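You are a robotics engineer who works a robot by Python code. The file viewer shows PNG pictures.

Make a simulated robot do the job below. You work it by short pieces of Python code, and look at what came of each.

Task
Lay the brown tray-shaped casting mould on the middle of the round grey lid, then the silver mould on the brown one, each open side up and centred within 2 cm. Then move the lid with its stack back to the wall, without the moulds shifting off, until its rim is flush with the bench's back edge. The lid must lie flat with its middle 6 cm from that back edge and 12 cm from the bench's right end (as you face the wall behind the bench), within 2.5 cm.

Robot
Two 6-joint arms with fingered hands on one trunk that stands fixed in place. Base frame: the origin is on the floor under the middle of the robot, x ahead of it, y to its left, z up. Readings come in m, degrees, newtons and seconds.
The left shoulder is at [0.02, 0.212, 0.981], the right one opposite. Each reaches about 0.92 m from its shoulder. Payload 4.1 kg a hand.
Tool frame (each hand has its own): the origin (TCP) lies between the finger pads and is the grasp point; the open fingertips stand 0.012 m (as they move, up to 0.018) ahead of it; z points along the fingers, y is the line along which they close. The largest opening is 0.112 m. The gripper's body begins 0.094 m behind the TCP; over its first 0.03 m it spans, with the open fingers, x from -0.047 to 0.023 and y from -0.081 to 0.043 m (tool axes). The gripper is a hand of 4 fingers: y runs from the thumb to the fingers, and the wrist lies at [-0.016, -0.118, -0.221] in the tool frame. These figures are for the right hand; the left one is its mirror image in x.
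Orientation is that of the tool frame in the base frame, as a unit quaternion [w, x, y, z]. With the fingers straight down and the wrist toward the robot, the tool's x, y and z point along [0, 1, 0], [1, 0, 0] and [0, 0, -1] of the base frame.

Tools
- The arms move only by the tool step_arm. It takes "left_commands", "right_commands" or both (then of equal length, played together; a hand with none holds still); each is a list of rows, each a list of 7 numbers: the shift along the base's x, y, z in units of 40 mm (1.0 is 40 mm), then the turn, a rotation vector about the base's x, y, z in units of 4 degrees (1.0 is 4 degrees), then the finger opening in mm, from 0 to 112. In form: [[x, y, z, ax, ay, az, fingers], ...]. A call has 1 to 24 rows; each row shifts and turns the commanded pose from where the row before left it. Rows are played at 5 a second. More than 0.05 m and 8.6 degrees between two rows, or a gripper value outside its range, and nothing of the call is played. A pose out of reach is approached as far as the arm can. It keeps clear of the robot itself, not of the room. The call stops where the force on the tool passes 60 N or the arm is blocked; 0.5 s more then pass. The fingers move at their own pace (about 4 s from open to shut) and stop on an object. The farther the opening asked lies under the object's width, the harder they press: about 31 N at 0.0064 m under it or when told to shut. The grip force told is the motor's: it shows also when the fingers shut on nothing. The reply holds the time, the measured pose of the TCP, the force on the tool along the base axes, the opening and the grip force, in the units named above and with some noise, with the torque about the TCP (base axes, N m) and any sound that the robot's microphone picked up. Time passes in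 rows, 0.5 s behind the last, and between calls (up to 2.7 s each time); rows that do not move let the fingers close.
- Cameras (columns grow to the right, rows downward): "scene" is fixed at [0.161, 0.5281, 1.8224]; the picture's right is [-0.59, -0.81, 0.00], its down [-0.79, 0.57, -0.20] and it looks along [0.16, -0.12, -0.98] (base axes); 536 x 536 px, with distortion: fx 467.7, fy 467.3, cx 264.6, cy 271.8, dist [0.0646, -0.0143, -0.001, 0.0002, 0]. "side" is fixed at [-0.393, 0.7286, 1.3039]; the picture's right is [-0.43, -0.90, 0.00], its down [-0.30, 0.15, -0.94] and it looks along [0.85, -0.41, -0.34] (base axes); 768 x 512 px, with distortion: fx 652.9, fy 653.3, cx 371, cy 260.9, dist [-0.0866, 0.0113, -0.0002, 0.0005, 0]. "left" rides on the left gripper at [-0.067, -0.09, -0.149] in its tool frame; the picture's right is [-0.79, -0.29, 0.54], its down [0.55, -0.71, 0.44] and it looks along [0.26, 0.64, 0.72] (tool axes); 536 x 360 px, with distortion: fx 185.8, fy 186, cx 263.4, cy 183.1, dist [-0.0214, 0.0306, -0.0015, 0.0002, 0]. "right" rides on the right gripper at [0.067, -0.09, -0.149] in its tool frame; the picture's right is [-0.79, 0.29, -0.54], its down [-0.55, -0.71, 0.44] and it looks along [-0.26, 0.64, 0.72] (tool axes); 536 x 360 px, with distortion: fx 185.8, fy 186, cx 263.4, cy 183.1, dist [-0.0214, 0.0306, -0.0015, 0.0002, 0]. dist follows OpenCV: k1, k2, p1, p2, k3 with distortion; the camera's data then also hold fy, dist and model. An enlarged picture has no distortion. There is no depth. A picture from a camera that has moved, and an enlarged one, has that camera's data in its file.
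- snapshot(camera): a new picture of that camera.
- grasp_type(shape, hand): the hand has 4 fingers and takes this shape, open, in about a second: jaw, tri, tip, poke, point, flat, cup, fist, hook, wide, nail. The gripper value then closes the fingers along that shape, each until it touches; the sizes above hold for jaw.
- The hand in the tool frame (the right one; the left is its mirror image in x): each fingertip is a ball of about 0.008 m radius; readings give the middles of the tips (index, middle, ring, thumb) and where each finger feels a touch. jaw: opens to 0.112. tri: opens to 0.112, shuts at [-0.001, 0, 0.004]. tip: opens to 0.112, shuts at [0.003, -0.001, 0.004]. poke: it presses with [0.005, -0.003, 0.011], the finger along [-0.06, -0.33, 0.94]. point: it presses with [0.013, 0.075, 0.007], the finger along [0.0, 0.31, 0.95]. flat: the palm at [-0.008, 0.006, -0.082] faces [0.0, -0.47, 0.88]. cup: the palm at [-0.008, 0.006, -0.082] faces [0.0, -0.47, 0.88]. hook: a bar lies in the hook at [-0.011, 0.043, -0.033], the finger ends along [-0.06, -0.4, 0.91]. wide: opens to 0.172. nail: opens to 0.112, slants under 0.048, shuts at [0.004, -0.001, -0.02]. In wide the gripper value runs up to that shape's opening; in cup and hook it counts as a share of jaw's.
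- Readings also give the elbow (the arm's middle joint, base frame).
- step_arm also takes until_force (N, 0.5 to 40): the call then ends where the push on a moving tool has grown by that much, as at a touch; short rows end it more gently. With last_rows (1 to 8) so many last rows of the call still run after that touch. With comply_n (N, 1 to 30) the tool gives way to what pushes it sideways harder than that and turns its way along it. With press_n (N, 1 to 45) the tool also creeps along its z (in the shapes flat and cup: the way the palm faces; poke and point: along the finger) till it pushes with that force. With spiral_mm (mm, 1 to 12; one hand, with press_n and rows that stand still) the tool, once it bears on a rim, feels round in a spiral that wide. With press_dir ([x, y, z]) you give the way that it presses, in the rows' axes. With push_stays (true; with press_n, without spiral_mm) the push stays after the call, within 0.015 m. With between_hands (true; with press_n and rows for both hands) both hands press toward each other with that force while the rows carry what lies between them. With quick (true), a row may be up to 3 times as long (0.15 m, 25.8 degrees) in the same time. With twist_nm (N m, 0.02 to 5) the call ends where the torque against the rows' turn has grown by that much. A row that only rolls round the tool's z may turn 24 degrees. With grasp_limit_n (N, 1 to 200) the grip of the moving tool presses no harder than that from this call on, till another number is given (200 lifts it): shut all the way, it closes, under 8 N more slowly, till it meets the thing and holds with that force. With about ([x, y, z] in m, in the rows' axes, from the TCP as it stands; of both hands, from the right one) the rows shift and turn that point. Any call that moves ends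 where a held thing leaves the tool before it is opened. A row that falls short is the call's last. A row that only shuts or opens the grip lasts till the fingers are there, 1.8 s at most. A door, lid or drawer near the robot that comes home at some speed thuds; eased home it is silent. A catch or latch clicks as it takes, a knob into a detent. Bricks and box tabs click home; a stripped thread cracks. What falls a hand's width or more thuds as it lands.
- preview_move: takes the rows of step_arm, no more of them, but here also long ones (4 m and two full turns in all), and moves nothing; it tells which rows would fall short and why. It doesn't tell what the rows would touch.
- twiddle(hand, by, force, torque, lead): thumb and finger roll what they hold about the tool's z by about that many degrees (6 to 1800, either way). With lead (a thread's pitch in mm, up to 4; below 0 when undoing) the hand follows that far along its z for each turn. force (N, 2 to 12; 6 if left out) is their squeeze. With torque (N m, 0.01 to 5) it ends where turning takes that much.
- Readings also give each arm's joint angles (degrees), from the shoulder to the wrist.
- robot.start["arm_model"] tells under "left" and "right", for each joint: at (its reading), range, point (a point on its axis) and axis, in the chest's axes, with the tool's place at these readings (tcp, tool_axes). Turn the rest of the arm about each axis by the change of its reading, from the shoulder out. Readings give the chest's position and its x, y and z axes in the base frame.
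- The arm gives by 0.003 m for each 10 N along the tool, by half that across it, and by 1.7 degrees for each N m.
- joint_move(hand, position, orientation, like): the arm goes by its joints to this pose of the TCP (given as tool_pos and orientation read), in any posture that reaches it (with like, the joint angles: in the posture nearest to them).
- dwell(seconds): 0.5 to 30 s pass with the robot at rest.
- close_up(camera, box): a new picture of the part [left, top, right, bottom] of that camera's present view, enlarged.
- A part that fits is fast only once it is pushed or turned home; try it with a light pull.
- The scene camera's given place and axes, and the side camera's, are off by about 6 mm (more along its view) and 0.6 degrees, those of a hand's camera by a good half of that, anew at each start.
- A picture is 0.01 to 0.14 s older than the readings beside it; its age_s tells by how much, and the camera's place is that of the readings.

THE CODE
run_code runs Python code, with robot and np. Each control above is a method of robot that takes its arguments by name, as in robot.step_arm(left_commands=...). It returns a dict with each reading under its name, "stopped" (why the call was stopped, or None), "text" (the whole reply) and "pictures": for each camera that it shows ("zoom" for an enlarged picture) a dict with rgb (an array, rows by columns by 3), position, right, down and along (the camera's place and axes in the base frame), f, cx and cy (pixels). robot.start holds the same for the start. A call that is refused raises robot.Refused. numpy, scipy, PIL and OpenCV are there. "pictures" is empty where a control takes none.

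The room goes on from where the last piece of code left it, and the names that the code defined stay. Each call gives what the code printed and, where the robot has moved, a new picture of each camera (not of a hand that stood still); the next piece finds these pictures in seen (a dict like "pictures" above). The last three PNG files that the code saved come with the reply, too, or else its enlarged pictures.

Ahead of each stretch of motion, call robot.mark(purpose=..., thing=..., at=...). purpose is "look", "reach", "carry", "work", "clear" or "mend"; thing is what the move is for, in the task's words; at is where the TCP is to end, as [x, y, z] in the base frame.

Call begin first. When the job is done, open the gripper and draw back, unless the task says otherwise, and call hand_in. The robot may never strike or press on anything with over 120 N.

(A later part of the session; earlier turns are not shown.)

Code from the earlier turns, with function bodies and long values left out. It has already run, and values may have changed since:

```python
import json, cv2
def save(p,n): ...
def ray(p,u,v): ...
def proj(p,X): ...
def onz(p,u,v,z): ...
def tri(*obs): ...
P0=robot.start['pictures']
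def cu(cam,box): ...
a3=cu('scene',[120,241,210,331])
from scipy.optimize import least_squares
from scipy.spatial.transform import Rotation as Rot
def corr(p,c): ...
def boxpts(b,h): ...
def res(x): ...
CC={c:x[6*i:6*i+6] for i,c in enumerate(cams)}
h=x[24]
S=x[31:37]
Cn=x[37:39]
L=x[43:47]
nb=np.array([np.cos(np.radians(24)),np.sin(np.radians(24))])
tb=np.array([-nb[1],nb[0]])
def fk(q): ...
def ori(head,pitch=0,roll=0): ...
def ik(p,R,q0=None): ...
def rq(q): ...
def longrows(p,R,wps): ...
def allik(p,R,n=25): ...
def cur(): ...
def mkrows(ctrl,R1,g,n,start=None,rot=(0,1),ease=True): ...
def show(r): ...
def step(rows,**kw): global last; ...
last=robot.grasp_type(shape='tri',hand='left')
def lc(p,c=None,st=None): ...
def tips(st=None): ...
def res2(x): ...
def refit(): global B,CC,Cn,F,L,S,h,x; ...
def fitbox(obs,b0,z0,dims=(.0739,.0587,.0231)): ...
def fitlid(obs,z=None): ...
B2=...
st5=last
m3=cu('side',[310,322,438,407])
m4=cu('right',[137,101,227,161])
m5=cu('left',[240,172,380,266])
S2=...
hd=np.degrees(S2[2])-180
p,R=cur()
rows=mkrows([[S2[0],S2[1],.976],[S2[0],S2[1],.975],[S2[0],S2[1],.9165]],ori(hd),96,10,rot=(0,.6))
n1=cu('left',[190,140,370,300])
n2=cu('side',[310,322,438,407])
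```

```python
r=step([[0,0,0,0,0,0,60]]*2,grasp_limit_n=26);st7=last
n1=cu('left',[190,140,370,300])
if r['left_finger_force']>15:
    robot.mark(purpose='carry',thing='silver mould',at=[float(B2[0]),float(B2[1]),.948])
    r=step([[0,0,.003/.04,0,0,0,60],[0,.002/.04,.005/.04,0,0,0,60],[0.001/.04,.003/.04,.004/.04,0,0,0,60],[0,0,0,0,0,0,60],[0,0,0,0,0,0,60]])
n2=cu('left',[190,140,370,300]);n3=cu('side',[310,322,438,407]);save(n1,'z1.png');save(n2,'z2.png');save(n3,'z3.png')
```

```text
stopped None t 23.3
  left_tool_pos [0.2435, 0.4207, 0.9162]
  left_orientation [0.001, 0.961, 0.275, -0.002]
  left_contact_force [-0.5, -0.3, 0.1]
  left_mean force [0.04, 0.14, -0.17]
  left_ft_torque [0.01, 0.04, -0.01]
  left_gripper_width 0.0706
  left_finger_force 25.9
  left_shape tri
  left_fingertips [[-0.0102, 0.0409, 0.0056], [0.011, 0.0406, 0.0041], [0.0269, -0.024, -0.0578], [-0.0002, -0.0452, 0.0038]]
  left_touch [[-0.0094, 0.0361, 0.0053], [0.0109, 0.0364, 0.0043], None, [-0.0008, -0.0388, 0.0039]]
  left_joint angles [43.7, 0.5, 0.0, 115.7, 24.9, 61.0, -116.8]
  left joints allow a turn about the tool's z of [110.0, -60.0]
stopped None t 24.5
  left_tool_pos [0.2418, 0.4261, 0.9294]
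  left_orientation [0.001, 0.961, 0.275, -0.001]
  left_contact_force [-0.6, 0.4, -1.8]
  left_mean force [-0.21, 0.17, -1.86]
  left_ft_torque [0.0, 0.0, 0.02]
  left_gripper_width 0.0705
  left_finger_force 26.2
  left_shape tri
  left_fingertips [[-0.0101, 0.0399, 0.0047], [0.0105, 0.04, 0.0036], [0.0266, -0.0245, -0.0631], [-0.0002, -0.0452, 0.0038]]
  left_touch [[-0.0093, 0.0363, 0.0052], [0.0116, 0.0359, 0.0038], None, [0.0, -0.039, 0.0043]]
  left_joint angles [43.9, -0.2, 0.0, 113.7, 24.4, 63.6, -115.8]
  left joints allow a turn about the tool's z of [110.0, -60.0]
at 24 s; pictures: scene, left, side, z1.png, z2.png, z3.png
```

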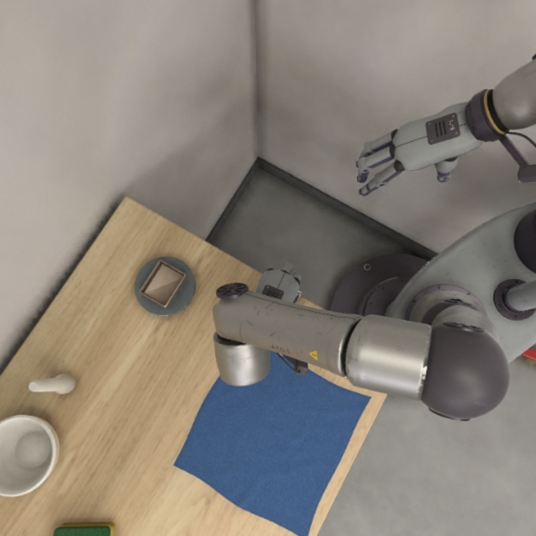

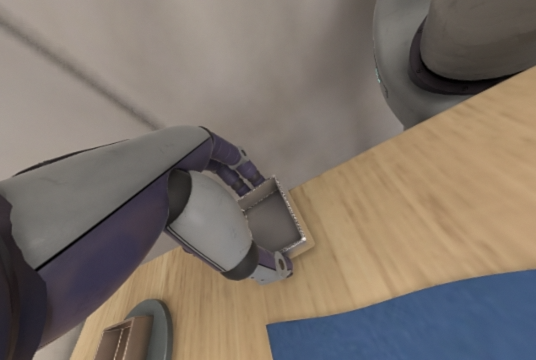

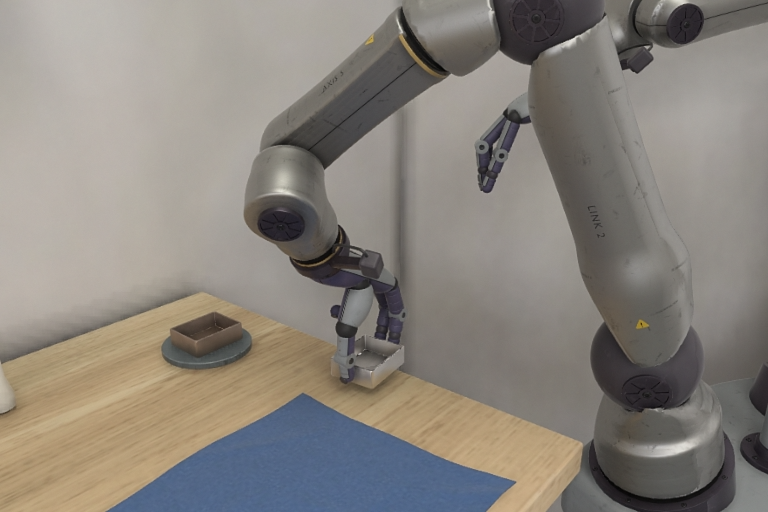

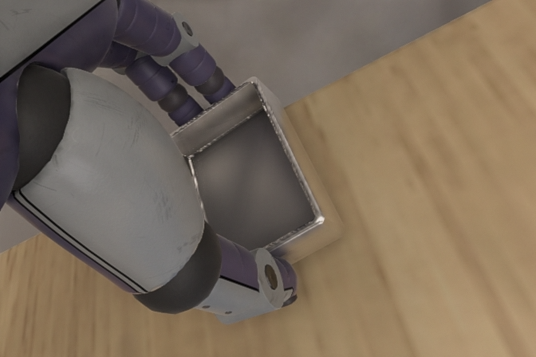

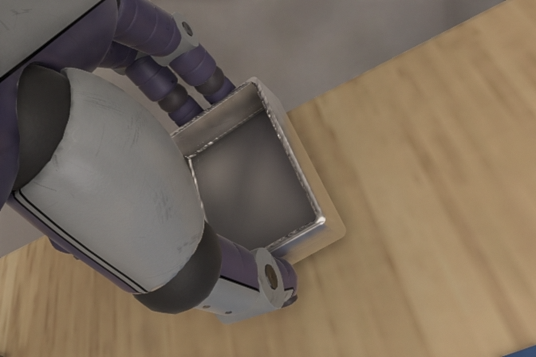

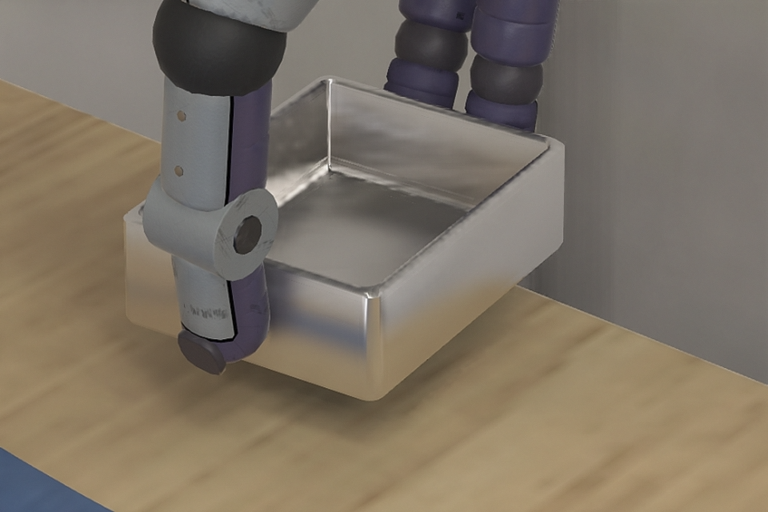

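```python
off=np.array([-.0017,-.0014,0]);Rg=ori(24.8);G=np.r_[B2[:2],0]-Rg.apply(off)
robot.mark(purpose='carry',thing='silver mould',at=[float(G[0]),float(G[1]),.949])
p,R=cur()
rows=mkrows([p+[.01,.04,.04],[G[0]-.06,G[1]-.05,.975],[G[0],G[1],.957]],Rg,60,16)
print((p+np.cumsum(np.array(rows)[:,:3],0)*.04).round(3),np.abs(np.array(rows)[:,5]).max()*4)
r=step(rows)
m1=cu('left',[190,140,370,300]);m2=cu('side',[130,270,290,377]);m3=cu('right',[200,70,300,137]);save(m1,'z1.png');save(m2,'z2.png');save(m3,'z3.png')
```

```text
[[0.243 0.431 0.934]
 [0.246 0.438 0.94 ]
 [0.252 0.447 0.946]
 [0.261 0.459 0.952]
 [0.271 0.471 0.957]
 [0.284 0.484 0.961]
 [0.298 0.498 0.964]
 [0.312 0.512 0.966]
 [0.327 0.525 0.967]
 [0.342 0.538 0.967]
 [0.356 0.55  0.966]
 [0.369 0.561 0.964]
 [0.381 0.571 0.962]
 [0.391 0.579 0.96 ]
 [0.398 0.585 0.958]
 [0.403 0.589 0.957]] 6.963151502970424
stopped None t 28.2
  left_tool_pos [0.4044, 0.5884, 0.9555]
  left_orientation [-0.002, 0.54, 0.841, 0.001]
  left_contact_force [-0.4, 0.2, -2.1]
  left_ft_torque [0.03, -0.05, -0.02]
  left_gripper_width 0.0675
  left_finger_force 25.6
  left_shape tri
  left_fingertips [[-0.0104, 0.041, 0.0043], [0.0105, 0.0415, 0.0037], [0.0266, -0.0245, -0.0631], [0.0002, -0.0442, 0.0038]]
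  left_touch [[-0.0098, 0.0357, 0.0039], [0.0106, 0.0365, 0.0036], None, [-0.0002, -0.0384, 0.004]]
  left_joint angles [34.1, 7.7, 0.0, 106.5, -21.1, 18.9, 1.0]
  left joints allow a turn about the tool's z of [0.0, 0.0]
at 28 s; pictures: scene, left, side, z1.png, z2.png, z3.png
```

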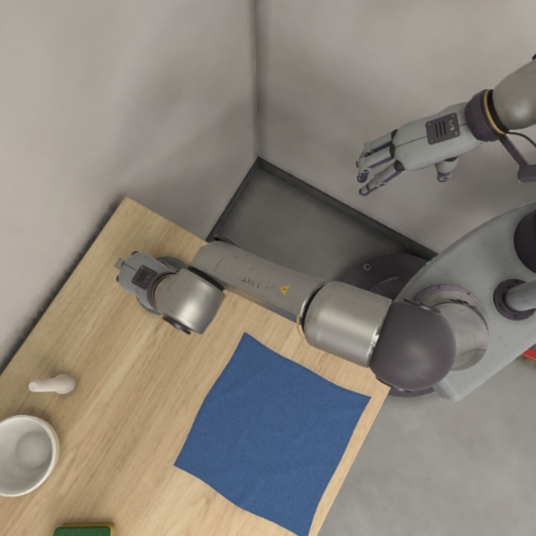

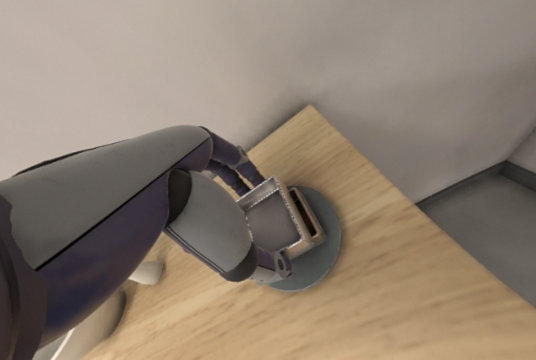

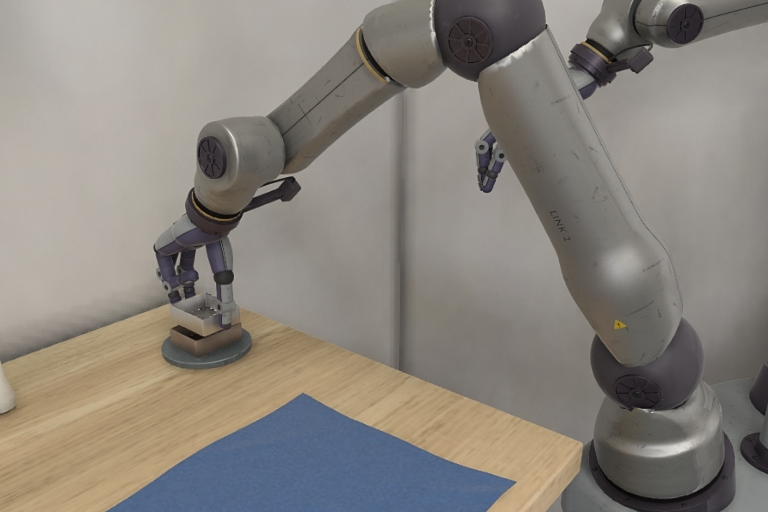

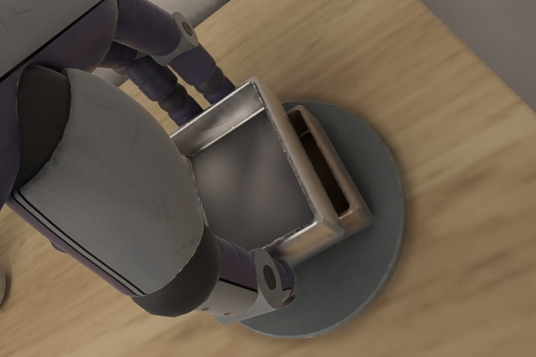

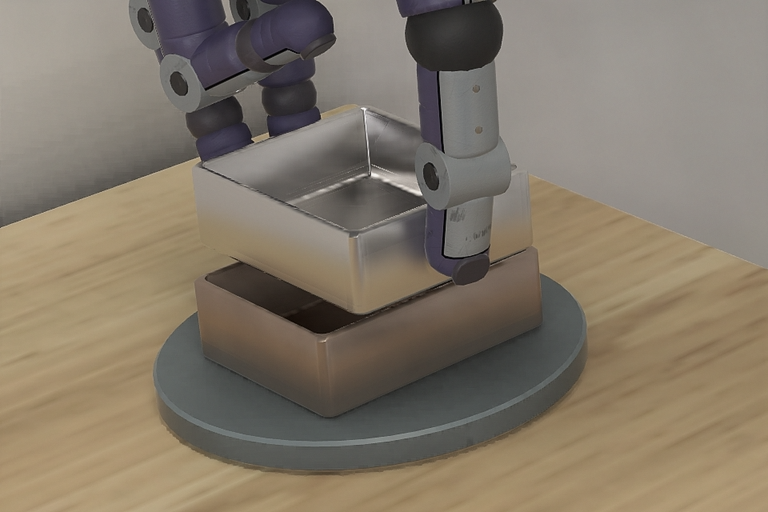

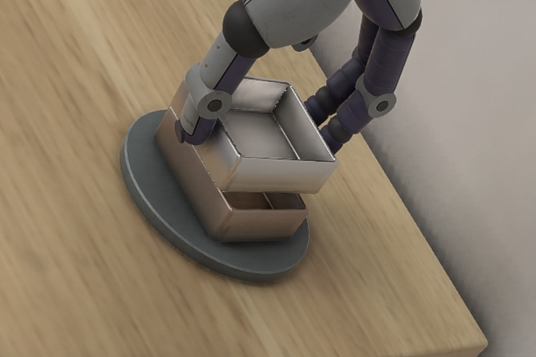

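```python
st8=last
def fit6(obs,b0,z0,dims=(.0739,.0587,.0231)):
    base=boxpts([0,0,0,*dims],0)
    def P(v): return Rot.from_euler('ZYX',[v[2],v[4],v[5]]).apply(base)+[v[0],v[1],v[3]]
    def f(v):
        pts=P(v);r=[]
        for p,ob in obs:
            for i,uv in ob.items():
                o,d=ray(p,*uv);r+=list(np.cross(pts[i]-o,d)*1000)
        return r
    o=least_squares(f,[*b0,z0,0,0]);print('box',o.x[[0,1,3]],'yaw,pitch,roll',np.degrees(o.x[[2,4,5]]),'rms',np.sqrt(np.mean(o.fun**2)));print(P(o.x)[4:]);return o.x
S3=fit6([(corr(m2,CC['side']),{0:(363,104),1:(190,164),2:(355,234),3:(529,169),6:(360,316),7:(534,247),5:(199,239)}),
(corr(m3,CC['right']),{0:(337,161),3:(241,157),1:(291,81),4:(318,194),7:(222,191)}),
(lc(m1),{0:(254,76),3:(325,221)})],[G[0],G[1],np.radians(24.8)],.941)
print(B2)
```

```text
box [0.4013 0.5868 0.942 ] yaw,pitch,roll [24.7254  0.1531  0.7461] rms 0.473121195273363
[[0.4471 0.5756 0.9415]
 [0.4226 0.6289 0.9423]
 [0.3555 0.598  0.9425]
 [0.38   0.5446 0.9417]]
[ 0.4025  0.5871 -1.1384  0.9116]
at 28 s; pictures: none, as the robot has not moved
```

```python
r=step([[.0005/.04,0,-.004/.04,0,0,0,60],[0,0,-.0025/.04,0,0,0,60],[0,0,-.0013/.04,0,0,0,60],[0,0,-.001/.04,0,0,0,60]],until_force=3.5)
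m2=cu('side',[130,270,290,377]);save(m2,'z2.png')
```

```text
stopped stopped in row 4 (left hand): the force on the tool changed by as much as was asked; the commanded pose now lies on the row's line, as far along as the tool got t 29.7
  left_tool_pos [0.4048, 0.5901, 0.9503]
  left_orientation [-0.002, 0.542, 0.84, 0.001]
  left_contact_force [-0.5, 0.1, -1.9]
  left_ft_torque [-0.02, -0.04, 0.02]
  left_gripper_width 0.0672
  left_finger_force 26.2
  left_shape tri
  left_fingertips [[-0.0104, 0.041, 0.0043], [0.0105, 0.0415, 0.0037], [0.0266, -0.0245, -0.0631], [0.0002, -0.0442, 0.0038]]
  left_touch [[-0.0098, 0.036, 0.0039], [0.0119, 0.0358, 0.0044], None, [0.0002, -0.0394, 0.0041]]
  left_joint angles [34.5, 8.3, 0.0, 106.9, -21.3, 17.8, 1.1]
  left joints allow a turn about the tool's z of [0.0, 0.0]
at 30 s; pictures: scene, left, side, z2.png
```

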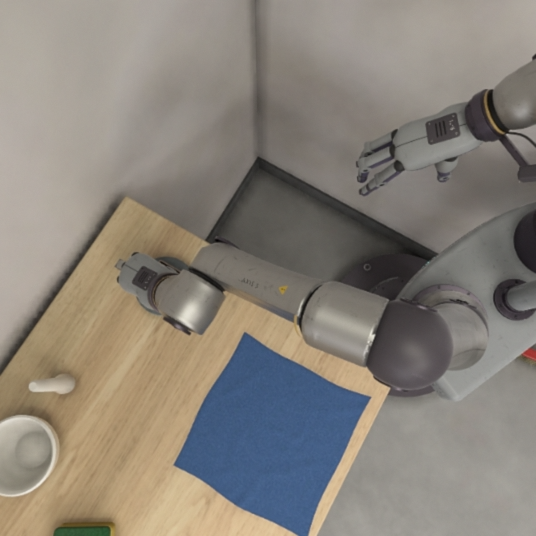

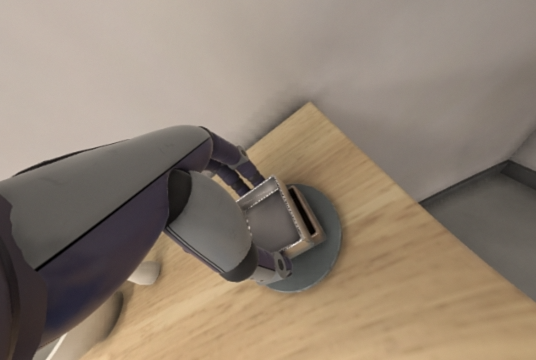

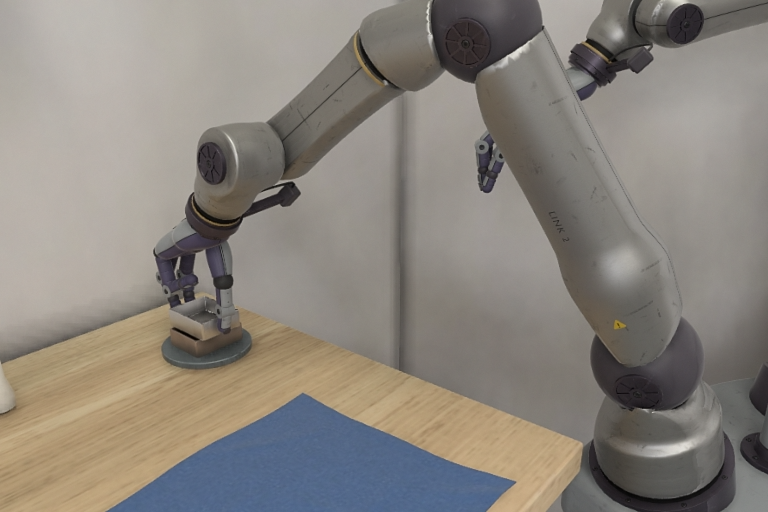

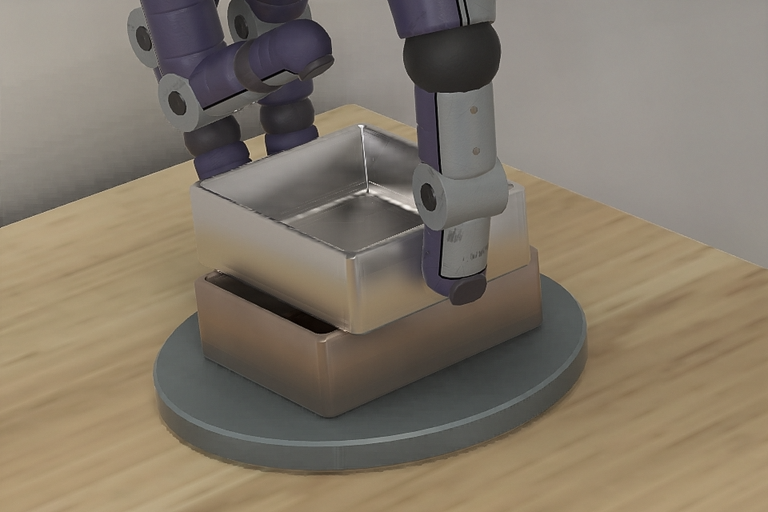

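```python
r=step([[0,0,-.001/.04,0,0,0,60],[0,0,0,0,0,0,90]])
if r['left_gripper_width']>.084:
    A0=np.r_[L[:2]-nb*(L[2]+.010+.007+.045),.9165]
    robot.mark(purpose='reach',thing='round grey lid',at=[float(a) for a in A0])
    p,R=cur()
    rows=mkrows([p+[0,0,.055],p+[0,0,.055],[*A0[:2],1.02],[*A0[:2],1.015],[*A0[:2],1.0],A0],ori(24),[90]*5+[74]*10,15)
    pp=p+np.cumsum(np.array(rows)[:,:3],0)*.04
    tr=np.c_[(pp[:,:2]-L[:2])@nb+.047,pp[:,2]-.013-h];print(tr.round(3))
    pv=robot.preview_move(left_commands=rows)['text'];print(pv)
    ok=all(z>.066 for a,z in tr if -.066<a<.044)
    if ok and 'every row' in pv: r=step(rows)
    m1=cu('left',[170,90,370,290]);m2=cu('side',[140,275,320,415]);m3=cu('right',[170,65,300,152]);save(m1,'z1.png');save(m2,'z2.png');save(m3,'z3.png')
```

```text
stopped None t 31.2
  left_tool_pos [0.404, 0.5902, 0.9486]
  left_orientation [-0.002, 0.542, 0.84, 0.002]
  left_contact_force [0.1, 1.0, 0.4]
  left_ft_torque [0.01, -0.02, 0.04]
  left_gripper_width 0.0907
  left_finger_force 0.1
  left_shape tri
  left_fingertips [[-0.011, 0.0515, 0.0048], [0.0112, 0.0531, 0.0046], [0.0267, -0.022, -0.0469], [0.0004, -0.054, 0.0039]]
  left_joint angles [34.6, 8.4, 0.0, 107.1, -21.5, 17.6, 1.3]
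  left joints allow a turn about the tool's z of [0.0, 0.0]
[[ 0.05   0.04 ]
 [ 0.049  0.051]
 [ 0.046  0.065]
 [ 0.035  0.077]
 [ 0.018  0.086]
 [-0.001  0.091]
 [-0.022  0.093]
 [-0.044  0.093]
 [-0.063  0.086]
 [-0.072  0.069]
 [-0.074  0.05 ]
 [-0.074  0.033]
 [-0.074  0.019]
 [-0.074  0.008]
 [-0.074  0.001]]
every row is in reach
left fingertips at the last pose, as now bent (base frame): [[0.344, 0.548, 0.913], [0.336, 0.569, 0.913], [0.261, 0.553, 0.964], [0.243, 0.515, 0.913]]
stopped None t 34.6
  left_tool_pos [0.2933, 0.538, 0.9168]
  left_orientation [-0.002, 0.54, 0.841, 0.0]
  left_contact_force [0.0, -0.5, 0.6]
  left_ft_torque [0.03, -0.01, 0.02]
  left_gripper_width 0.0753
  left_finger_force 0.0
  left_shape tri
  left_fingertips [[-0.0105, 0.0436, 0.0035], [0.0118, 0.0447, 0.0039], [0.0269, -0.0227, -0.0445], [-0.0003, -0.0452, 0.0038]]
  left_joint angles [41.1, -4.5, 0.0, 130.9, -14.8, 5.6, -8.8]
  left joints allow a turn about the tool's z of [0.0, 0.0]
at 35 s; pictures: scene, left, side, z1.png, z2.png, z3.png
```

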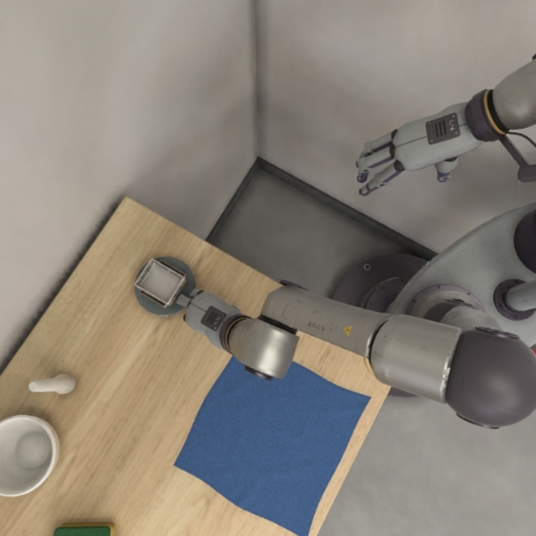

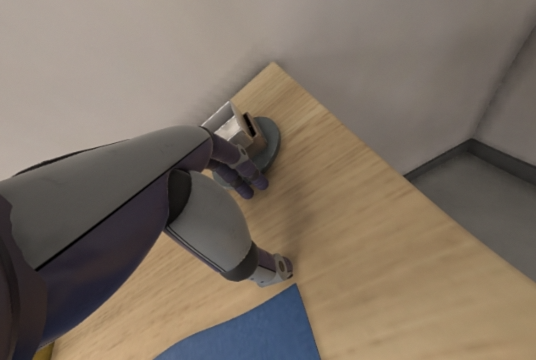

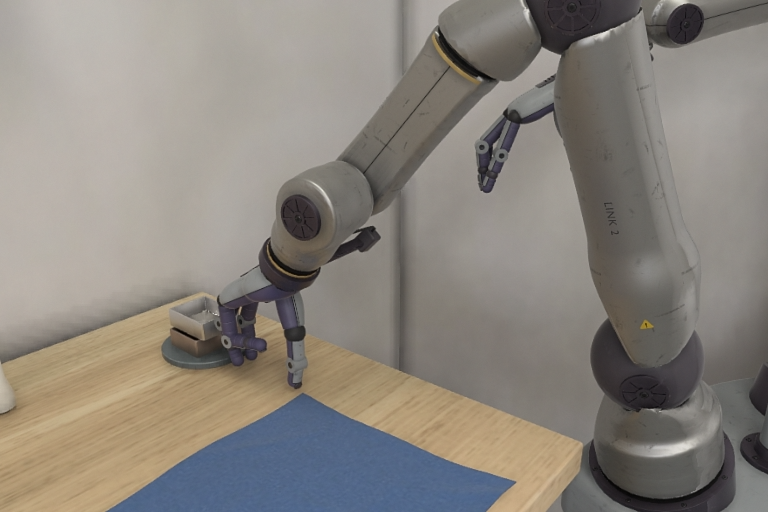

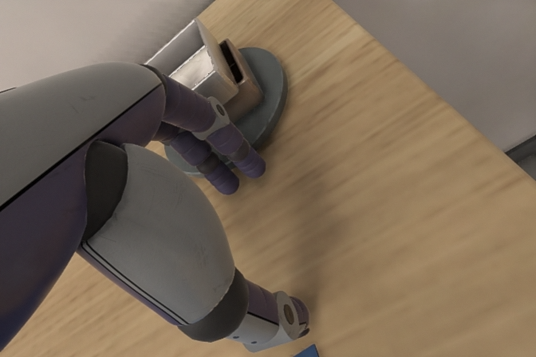

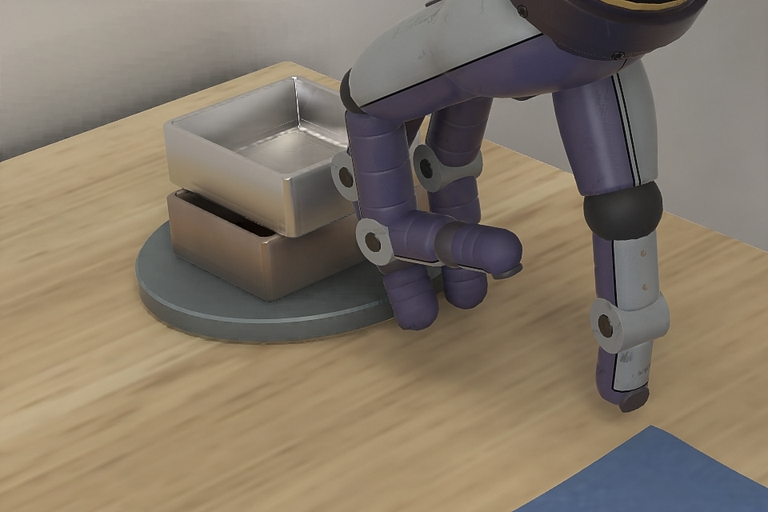

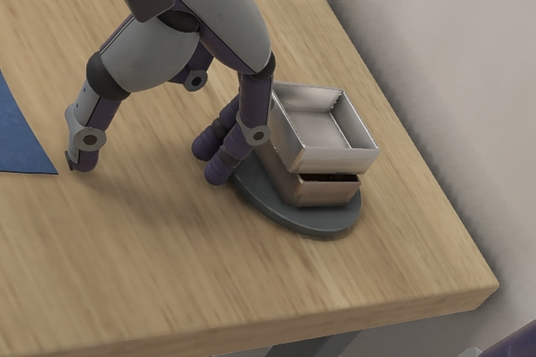

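```python
st9=last;p,R=cur()
def ontool(c,uv,xt):
    o,d=ray(c,*uv);o=R.inv().apply(o-p);d=R.inv().apply(d);return o+d*(xt-o[0])/d[0]
ms=corr(m2,CC['side']);mr=corr(m3,CC['right'])
print('mid PIP',ontool(ms,(345,176),.021),'idx PIP',ontool(ms,(424,168),-.002),ontool(mr,(257,136),-.021))
print('tips',ontool(ms,(416,309),.0118),ontool(ms,(466,289),-.0105),ontool(mr,(216,174),-.0105),ontool(mr,(203,150),.0118))
S4=fit6([(ms,{0:(294,75),1:(163,123),2:(287,177),6:(291,239),5:(169,181)}),(mr,{0:(380,150),3:(304,147),1:(344,90),4:(367,174),7:(292,173)})],[G[0],G[1],np.radians(24.8)],.935)
print('silver in tool',R.inv().apply(np.r_[S4[:2],S4[3]]-p),'lid',R.inv().apply(np.r_[L[:2],h]-p))
q1=cu('scene',[70,170,240,340]);save(q1,'z1.png')
q2=cu('left',[200,40,350,190]);save(q2,'z2.png')
q3=cu('right',[180,100,340,300]);save(q3,'z3.png')
sc=corr(P0['scene'],CC['scene'])
for uv,z in(((259,163),0),((259,156),.08)):
    w=onz(sc,*uv,z);print('room corner',w,(w[:2]-Cn)@nb)
o,d=ray(corr(P0['side'],CC['side']),402,200);print(o,d)
```

```text
mid PIP [ 0.021   0.061  -0.0466] idx PIP [-0.002   0.0478 -0.0453] [-0.021   0.0475 -0.0424]
tips [0.0118 0.0402 0.0006] [-0.0105  0.0405  0.0021] [-0.0105  0.0428  0.0028] [0.0118 0.045  0.0047]
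box [0.4025 0.5873 0.9362] yaw,pitch,roll [24.3831  0.2096 -0.8069] rms 0.5620047773472483
[[0.4483 0.5759 0.9364]
 [0.424  0.6293 0.9356]
 [0.3567 0.5988 0.9359]
 [0.3809 0.5454 0.9367]]
silver in tool [-0.0005  0.1198 -0.0196] lid [-0.0002  0.1196  0.0144]
room corner [0.85   0.0471 0.    ] 0.016832142459185847
room corner [0.844 0.051 0.08 ] 0.012928165904897848
[-0.3908  0.7273  1.3027] [ 0.8508 -0.4632 -0.2482]
at 35 s; pictures: z1.png, z2.png, z3.png
```

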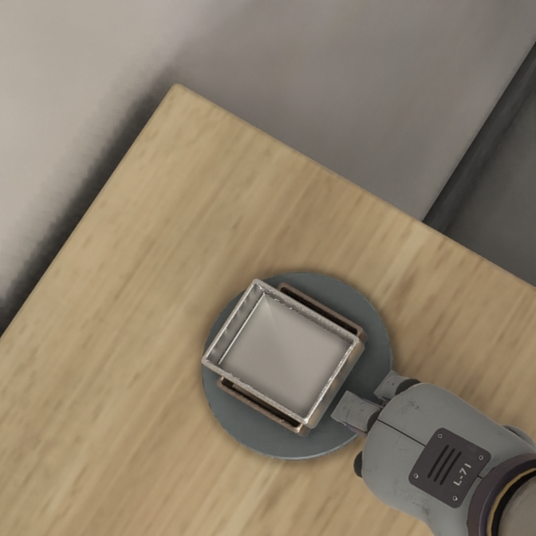

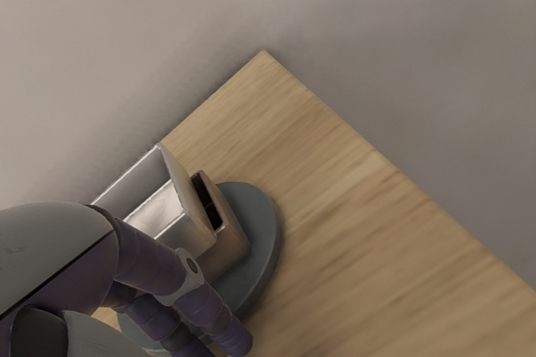

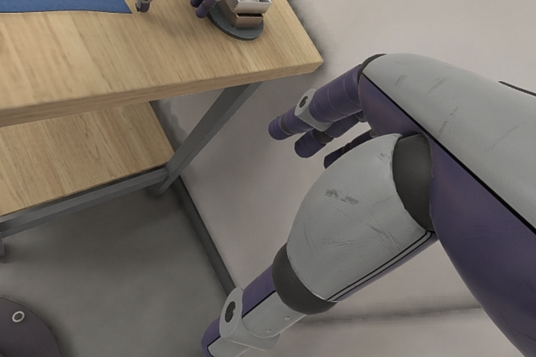

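```python
T=Cn-.06*nb+.12*tb;print('target',T,T-L[:2])
dv=(T-L[:2])/np.linalg.norm(T-L[:2]);E=T-nb*.1304
robot.mark(purpose='work',thing='round grey lid with its stack',at=[float(E[0]),float(E[1]),.916])
def pushrows(ds,dz=0,g=110): return [[float(dv[0]*d/40),float(dv[1]*d/40),(dz/40 if i==0 else 0),0,0,0,g] for i,d in enumerate(ds)]
r=step([[0,0,0,0,0,0,91]]+pushrows([1.5,3,4,4.5,4.5,4,2.5],-.7),until_force=12)
m1=cu('scene',[70,170,240,340]);m2=cu('side',[120,265,300,405]);m3=cu('right',[180,65,310,152]);save(m1,'z1.png');save(m2,'z2.png');save(m3,'z3.png')
```

```text
target [0.5038 0.6358] [0.1018 0.0482]
stopped None t 36.8
  left_tool_pos [0.3148, 0.5476, 0.9166]
  left_orientation [0.0, 0.543, 0.84, -0.002]
  left_contact_force [-1.9, -0.2, -0.2]
  left_ft_torque [0.01, 0.01, 0.0]
  left_gripper_width 0.1069
  left_finger_force 0.1
  left_shape tri
  left_fingertips [[-0.0121, 0.0633, 0.0042], [0.0117, 0.0632, 0.004], [0.0269, -0.0227, -0.0445], [-0.0004, -0.0633, 0.0022]]
  left_touch [[-0.0083, 0.0712, 0.0084], [0.0085, 0.0702, 0.0068], None, None]
  left_joint angles [40.2, -1.3, 0.0, 127.6, -17.6, 6.0, -5.6]
  left joints allow a turn about the tool's z of [0.0, 0.0]
at 37 s; pictures: scene, left, side, z1.png, z2.png, z3.png
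```

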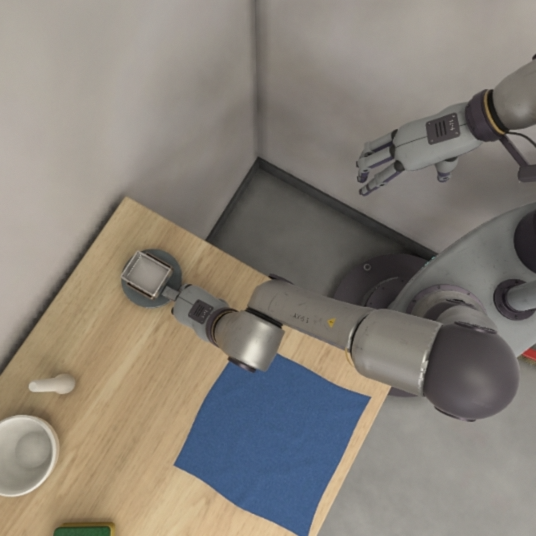

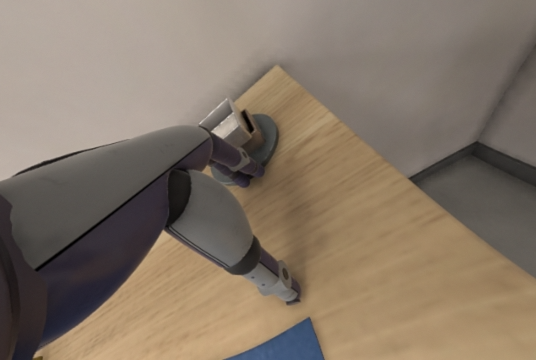

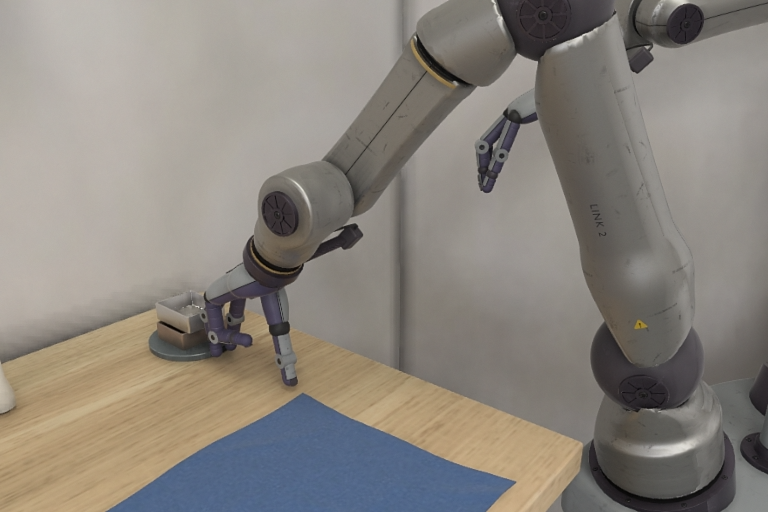

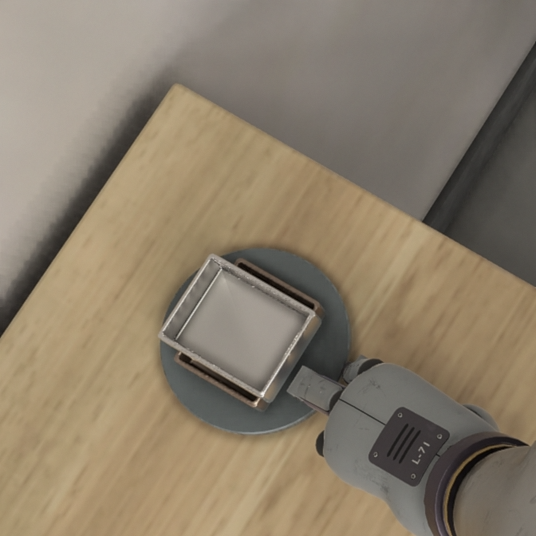

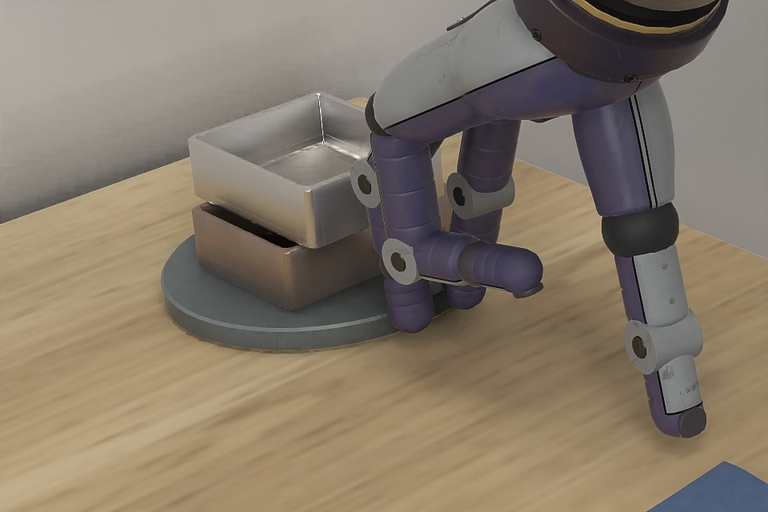

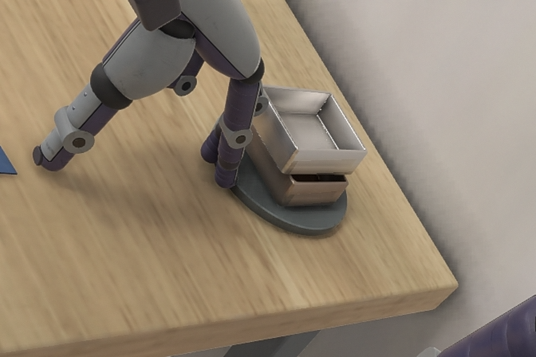

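```python
def lidfit(pic,guess):
    c=corr(pic,CC['scene']);im=cv2.GaussianBlur(pic['rgb'].astype(np.float32),(0,0),1);ch=im[...,0]-im[...,2]
    from scipy.ndimage import map_coordinates
    P=[]
    for a in np.radians(np.arange(0,360,4)):
        rr=np.linspace(.052,.068,65);X=np.c_[guess[0]+rr*np.cos(a),guess[1]+rr*np.sin(a),np.full(65,h+L[3]/2)]
        uv=proj(c,X);v=map_coordinates(ch,[uv[:,1],uv[:,0]],order=1)
        if v[:8].max()<8 and v[-8:].min()>35:
            i=np.argmax(v>20);P.append(X[i,:2])
    P=np.array(P);o=least_squares(lambda q:(np.linalg.norm(P-q[:2],axis=1)-q[2])*1000,[*guess,.06],loss='soft_l1',x_scale=.01)
    print(len(P),'lid',o.x,'rms',np.sqrt(np.mean(o.fun**2)),'from back',(Cn-o.x[:2])@nb,'from end',(o.x[:2]-Cn)@tb);return o.x[:2]
L0=lidfit(a3,L[:2]);L1=lidfit(m1,L[:2]+dv*.034)
c=corr(m1,CC['scene'])
for uv in((176,82),(88,209),(2,334),(420,220)): 
    w=onz(c,*uv,h)[:2]-Cn;print('edge',w@nb,w@tb)
print('left to go',T-L1)
```

```text
90 lid [0.4034 0.588  0.0597] rms 0.14984033161376503 from back 0.1711270844888109 from end 0.11721550932053047
58 lid [0.4318 0.6007 0.0598] rms 0.19468717151660053 from back 0.14009366544590862 from end 0.11725288847478459
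edge 0.0003370371421774127 -0.0005547074317472767
edge 0.0008056498968223568 0.09992417747352103
edge 0.0009173377846414422 0.19506094899071957
edge -0.18665514099750238 -0.0022784322015412836
left to go [0.0721 0.0351]
at 37 s; pictures: none, as the robot has not moved
```

```python
dd=nb*.0808+tb*.002;dv=dd/np.linalg.norm(dd)
w=np.array([2,4]+[5]*14+[3.3,1.5]);w=w/w.sum()*np.linalg.norm(dd)*1000
r=step(pushrows(w),until_force=12)
m1=cu('scene',[60,185,180,305]);m2=cu('side',[80,255,260,385]);m3=cu('right',[210,60,320,150]);save(m1,'z1.png');save(m2,'z2.png');save(m3,'z3.png')
L2=lidfit(m1,T)
```

```text
stopped None t 40.9
  left_tool_pos [0.3871, 0.5812, 0.9159]
  left_orientation [0.001, 0.543, 0.84, -0.002]
  left_contact_force [-1.1, -0.4, -0.4]
  left_ft_torque [0.01, 0.0, -0.04]
  left_gripper_width 0.111
  left_finger_force 0.2
  left_shape tri
  left_fingertips [[-0.0121, 0.0633, 0.0042], [0.0105, 0.0627, 0.0047], [0.0269, -0.0227, -0.0445], [-0.0004, -0.0633, 0.0022]]
  left_touch [[-0.0082, 0.0707, 0.0074], [0.0102, 0.0699, 0.0068], None, None]
  left_joint angles [37.0, 8.3, 0.0, 114.5, -24.6, 10.1, 3.2]
  left joints allow a turn about the tool's z of [0.0, 0.0]
53 lid [0.5029 0.635  0.0598] rms 0.24859142616209653 from back 0.06117446386339936 from end 0.11968605272445224
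at 41 s; pictures: scene, left, side, z1.png, z2.png, z3.png
```

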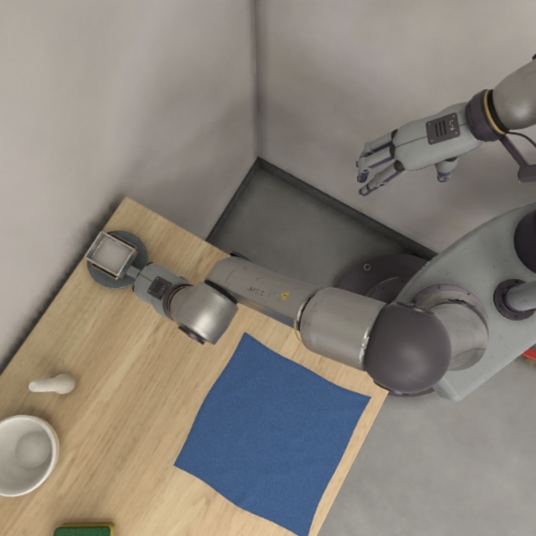

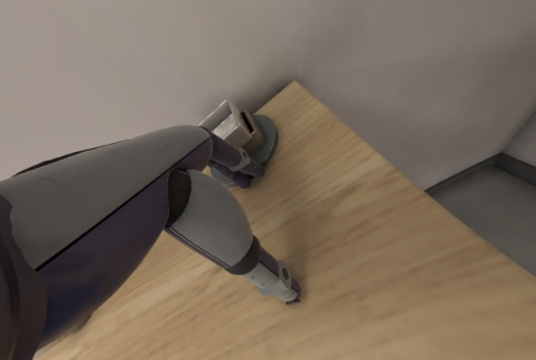

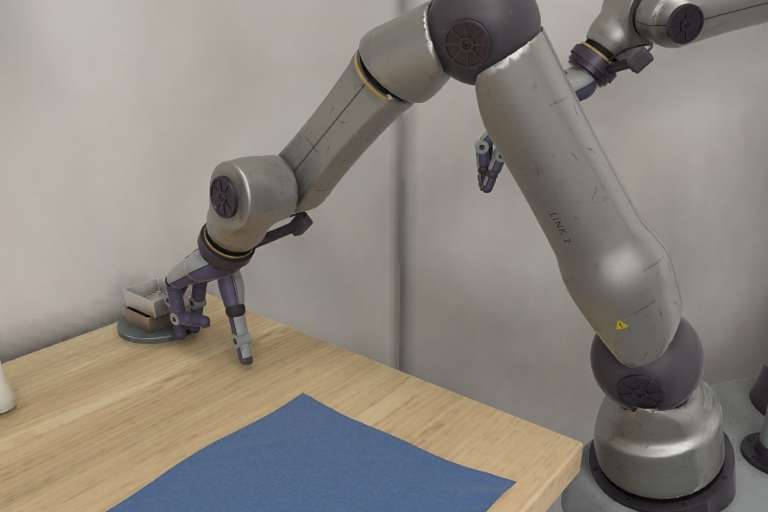

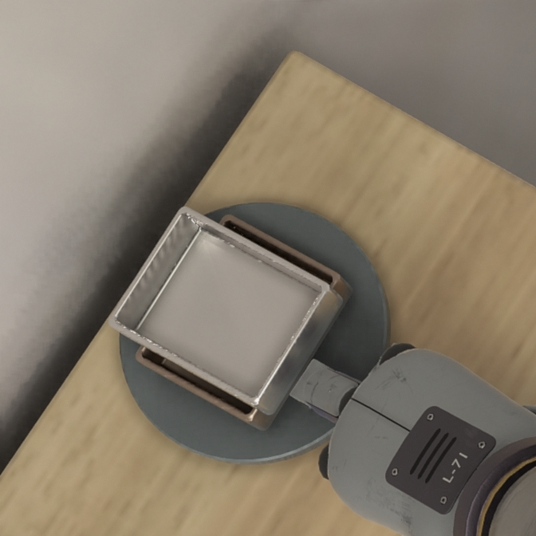

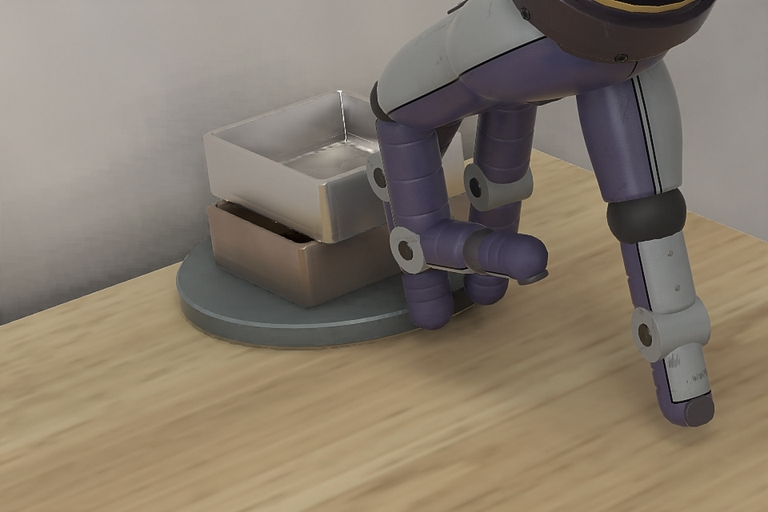

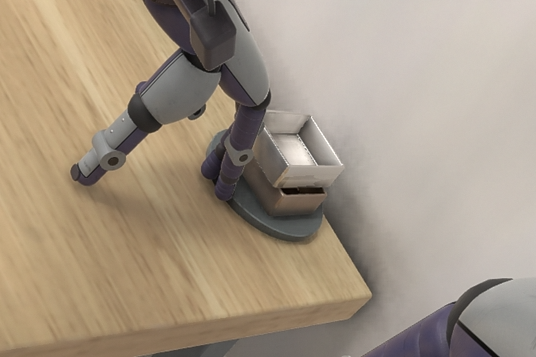

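```python
p,R=cur();n3=np.r_[nb,0];Z=p-n3*.08+[0,0,.12]
robot.mark(purpose='clear',thing='round grey lid with its stack',at=[float(a) for a in Z])
rows=mkrows([p-n3*.04+[0,0,.015],Z],R,110,8)
pv=robot.preview_move(left_commands=rows)['text'];print(pv)
if 'every row' in pv: r=step(rows)
m1=cu('scene',[60,185,180,305]);m2=cu('side',[95,268,223,353]);m3=cu('right',[210,80,300,145]);save(m1,'z1.png');save(m2,'z2.png');save(m3,'z3.png')
L2=lidfit(m1,T)
```

```text
every row is in reach
left fingertips at the last pose, as now bent (base frame): [[0.376, 0.564, 1.032], [0.367, 0.585, 1.031], [0.282, 0.565, 1.081], [0.256, 0.523, 1.033]]
stopped None t 43.0
  left_tool_pos [0.3148, 0.5476, 1.0345]
  left_orientation [0.001, 0.543, 0.84, -0.002]
  left_contact_force [0.4, 0.3, 0.2]
  left_ft_torque [-0.01, -0.03, 0.05]
  left_gripper_width 0.1087
  left_finger_force 0.1
  left_shape tri
  left_fingertips [[-0.0116, 0.0624, 0.0036], [0.0105, 0.063, 0.0041], [0.0269, -0.0227, -0.0445], [-0.0004, -0.0633, 0.0022]]
  left_joint angles [33.2, -10.0, 0.0, 112.3, -13.9, 30.7, -6.3]
  left joints allow a turn about the tool's z of [0.0, 0.0]
67 lid [0.5025 0.6348 0.0598] rms 0.3278668451514418 from back 0.061605224736976556 from end 0.11970508192958039
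at 43 s; pictures: scene, left, side, z1.png, z2.png, z3.png
```

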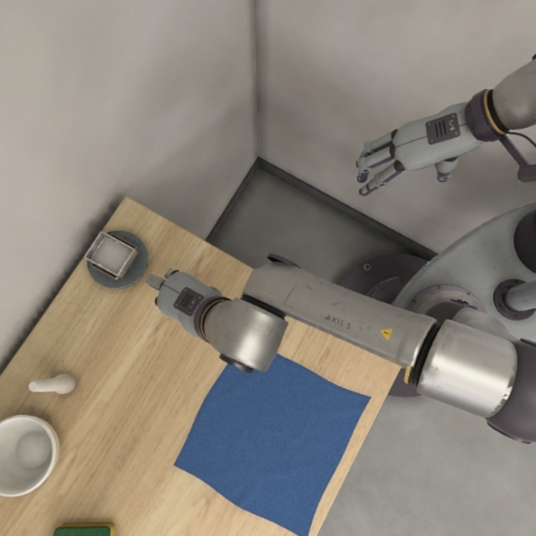

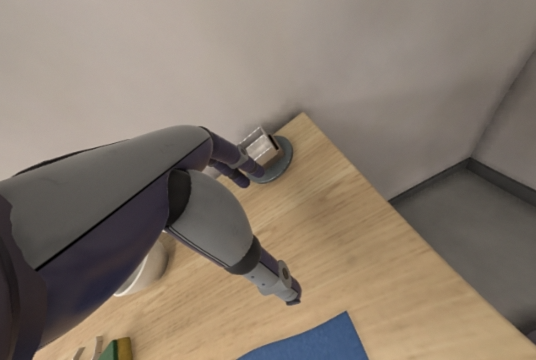

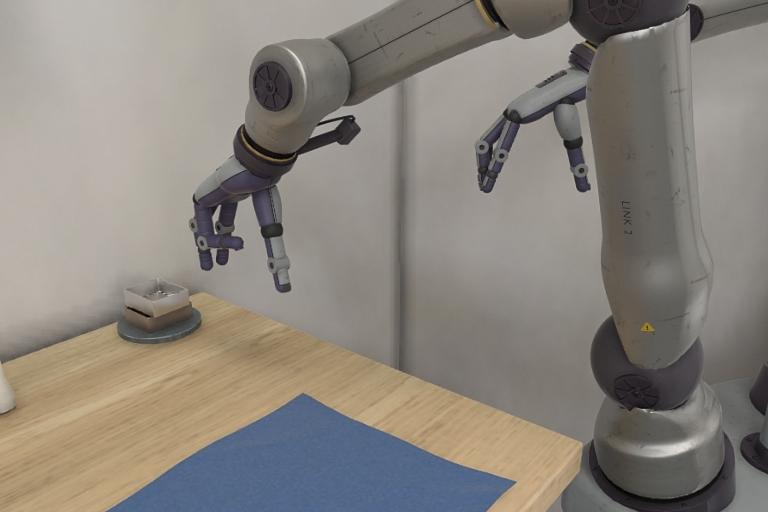

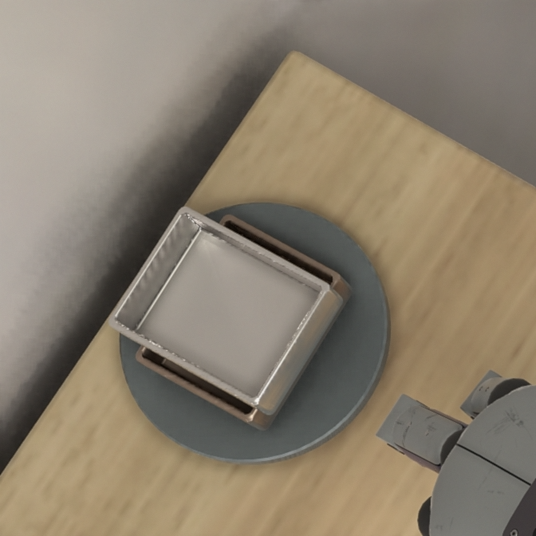

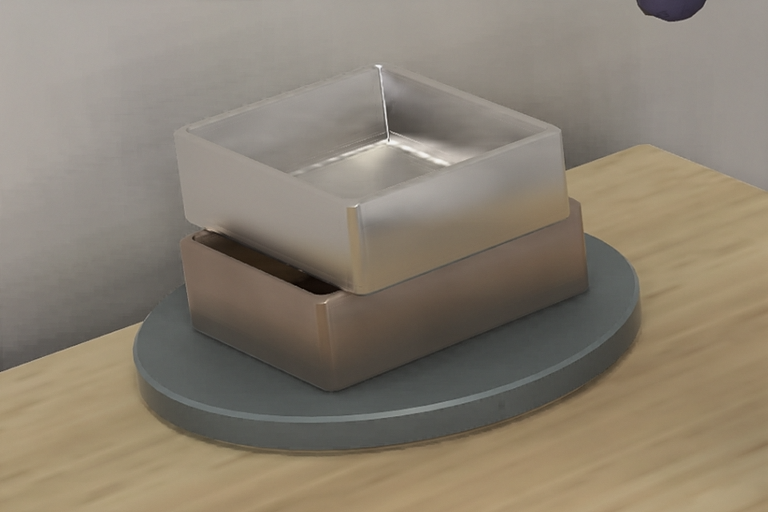

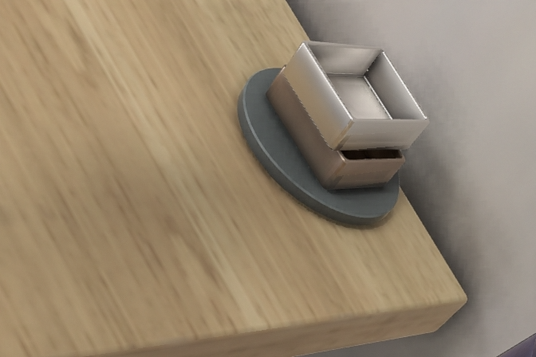

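```python
cs=corr(m1,CC['scene']);ms=corr(m2,CC['side'])
Sf=fitbox([(cs,{0:(183,205),1:(106,322),2:(258,405),3:(332,286)}),(ms,{0:(379,63),1:(173,131),2:(353,205),3:(562,129),6:(360,296)})],[*L2,np.radians(24)],.935)
Bf=fitbox([(cs,{0:(341,275),1:(225,212),2:(134,358),3:(250,423)}),(ms,{2:(178,239),3:(322,304),7:(332,393),4:(590,290)})],[*L2,np.radians(-65)],.911)
print('brown off lid',np.linalg.norm(Bf[:2]-L2),'silver off brown',np.linalg.norm(Sf[:2]-Bf[:2]))
```

```text
box [0.5019 0.6344 0.4529 0.9355] 25.948169891723442 rms 0.29849942676936
box [ 0.5022  0.6337 -1.1126  0.9113] -63.749838199098335 rms 0.3185362088564712
brown off lid 0.0011689906791873016 silver off brown 0.0007359365425108676
at 43 s; pictures: none, as the robot has not moved
```

Request:
hand_in()

```text
Handed in.
```

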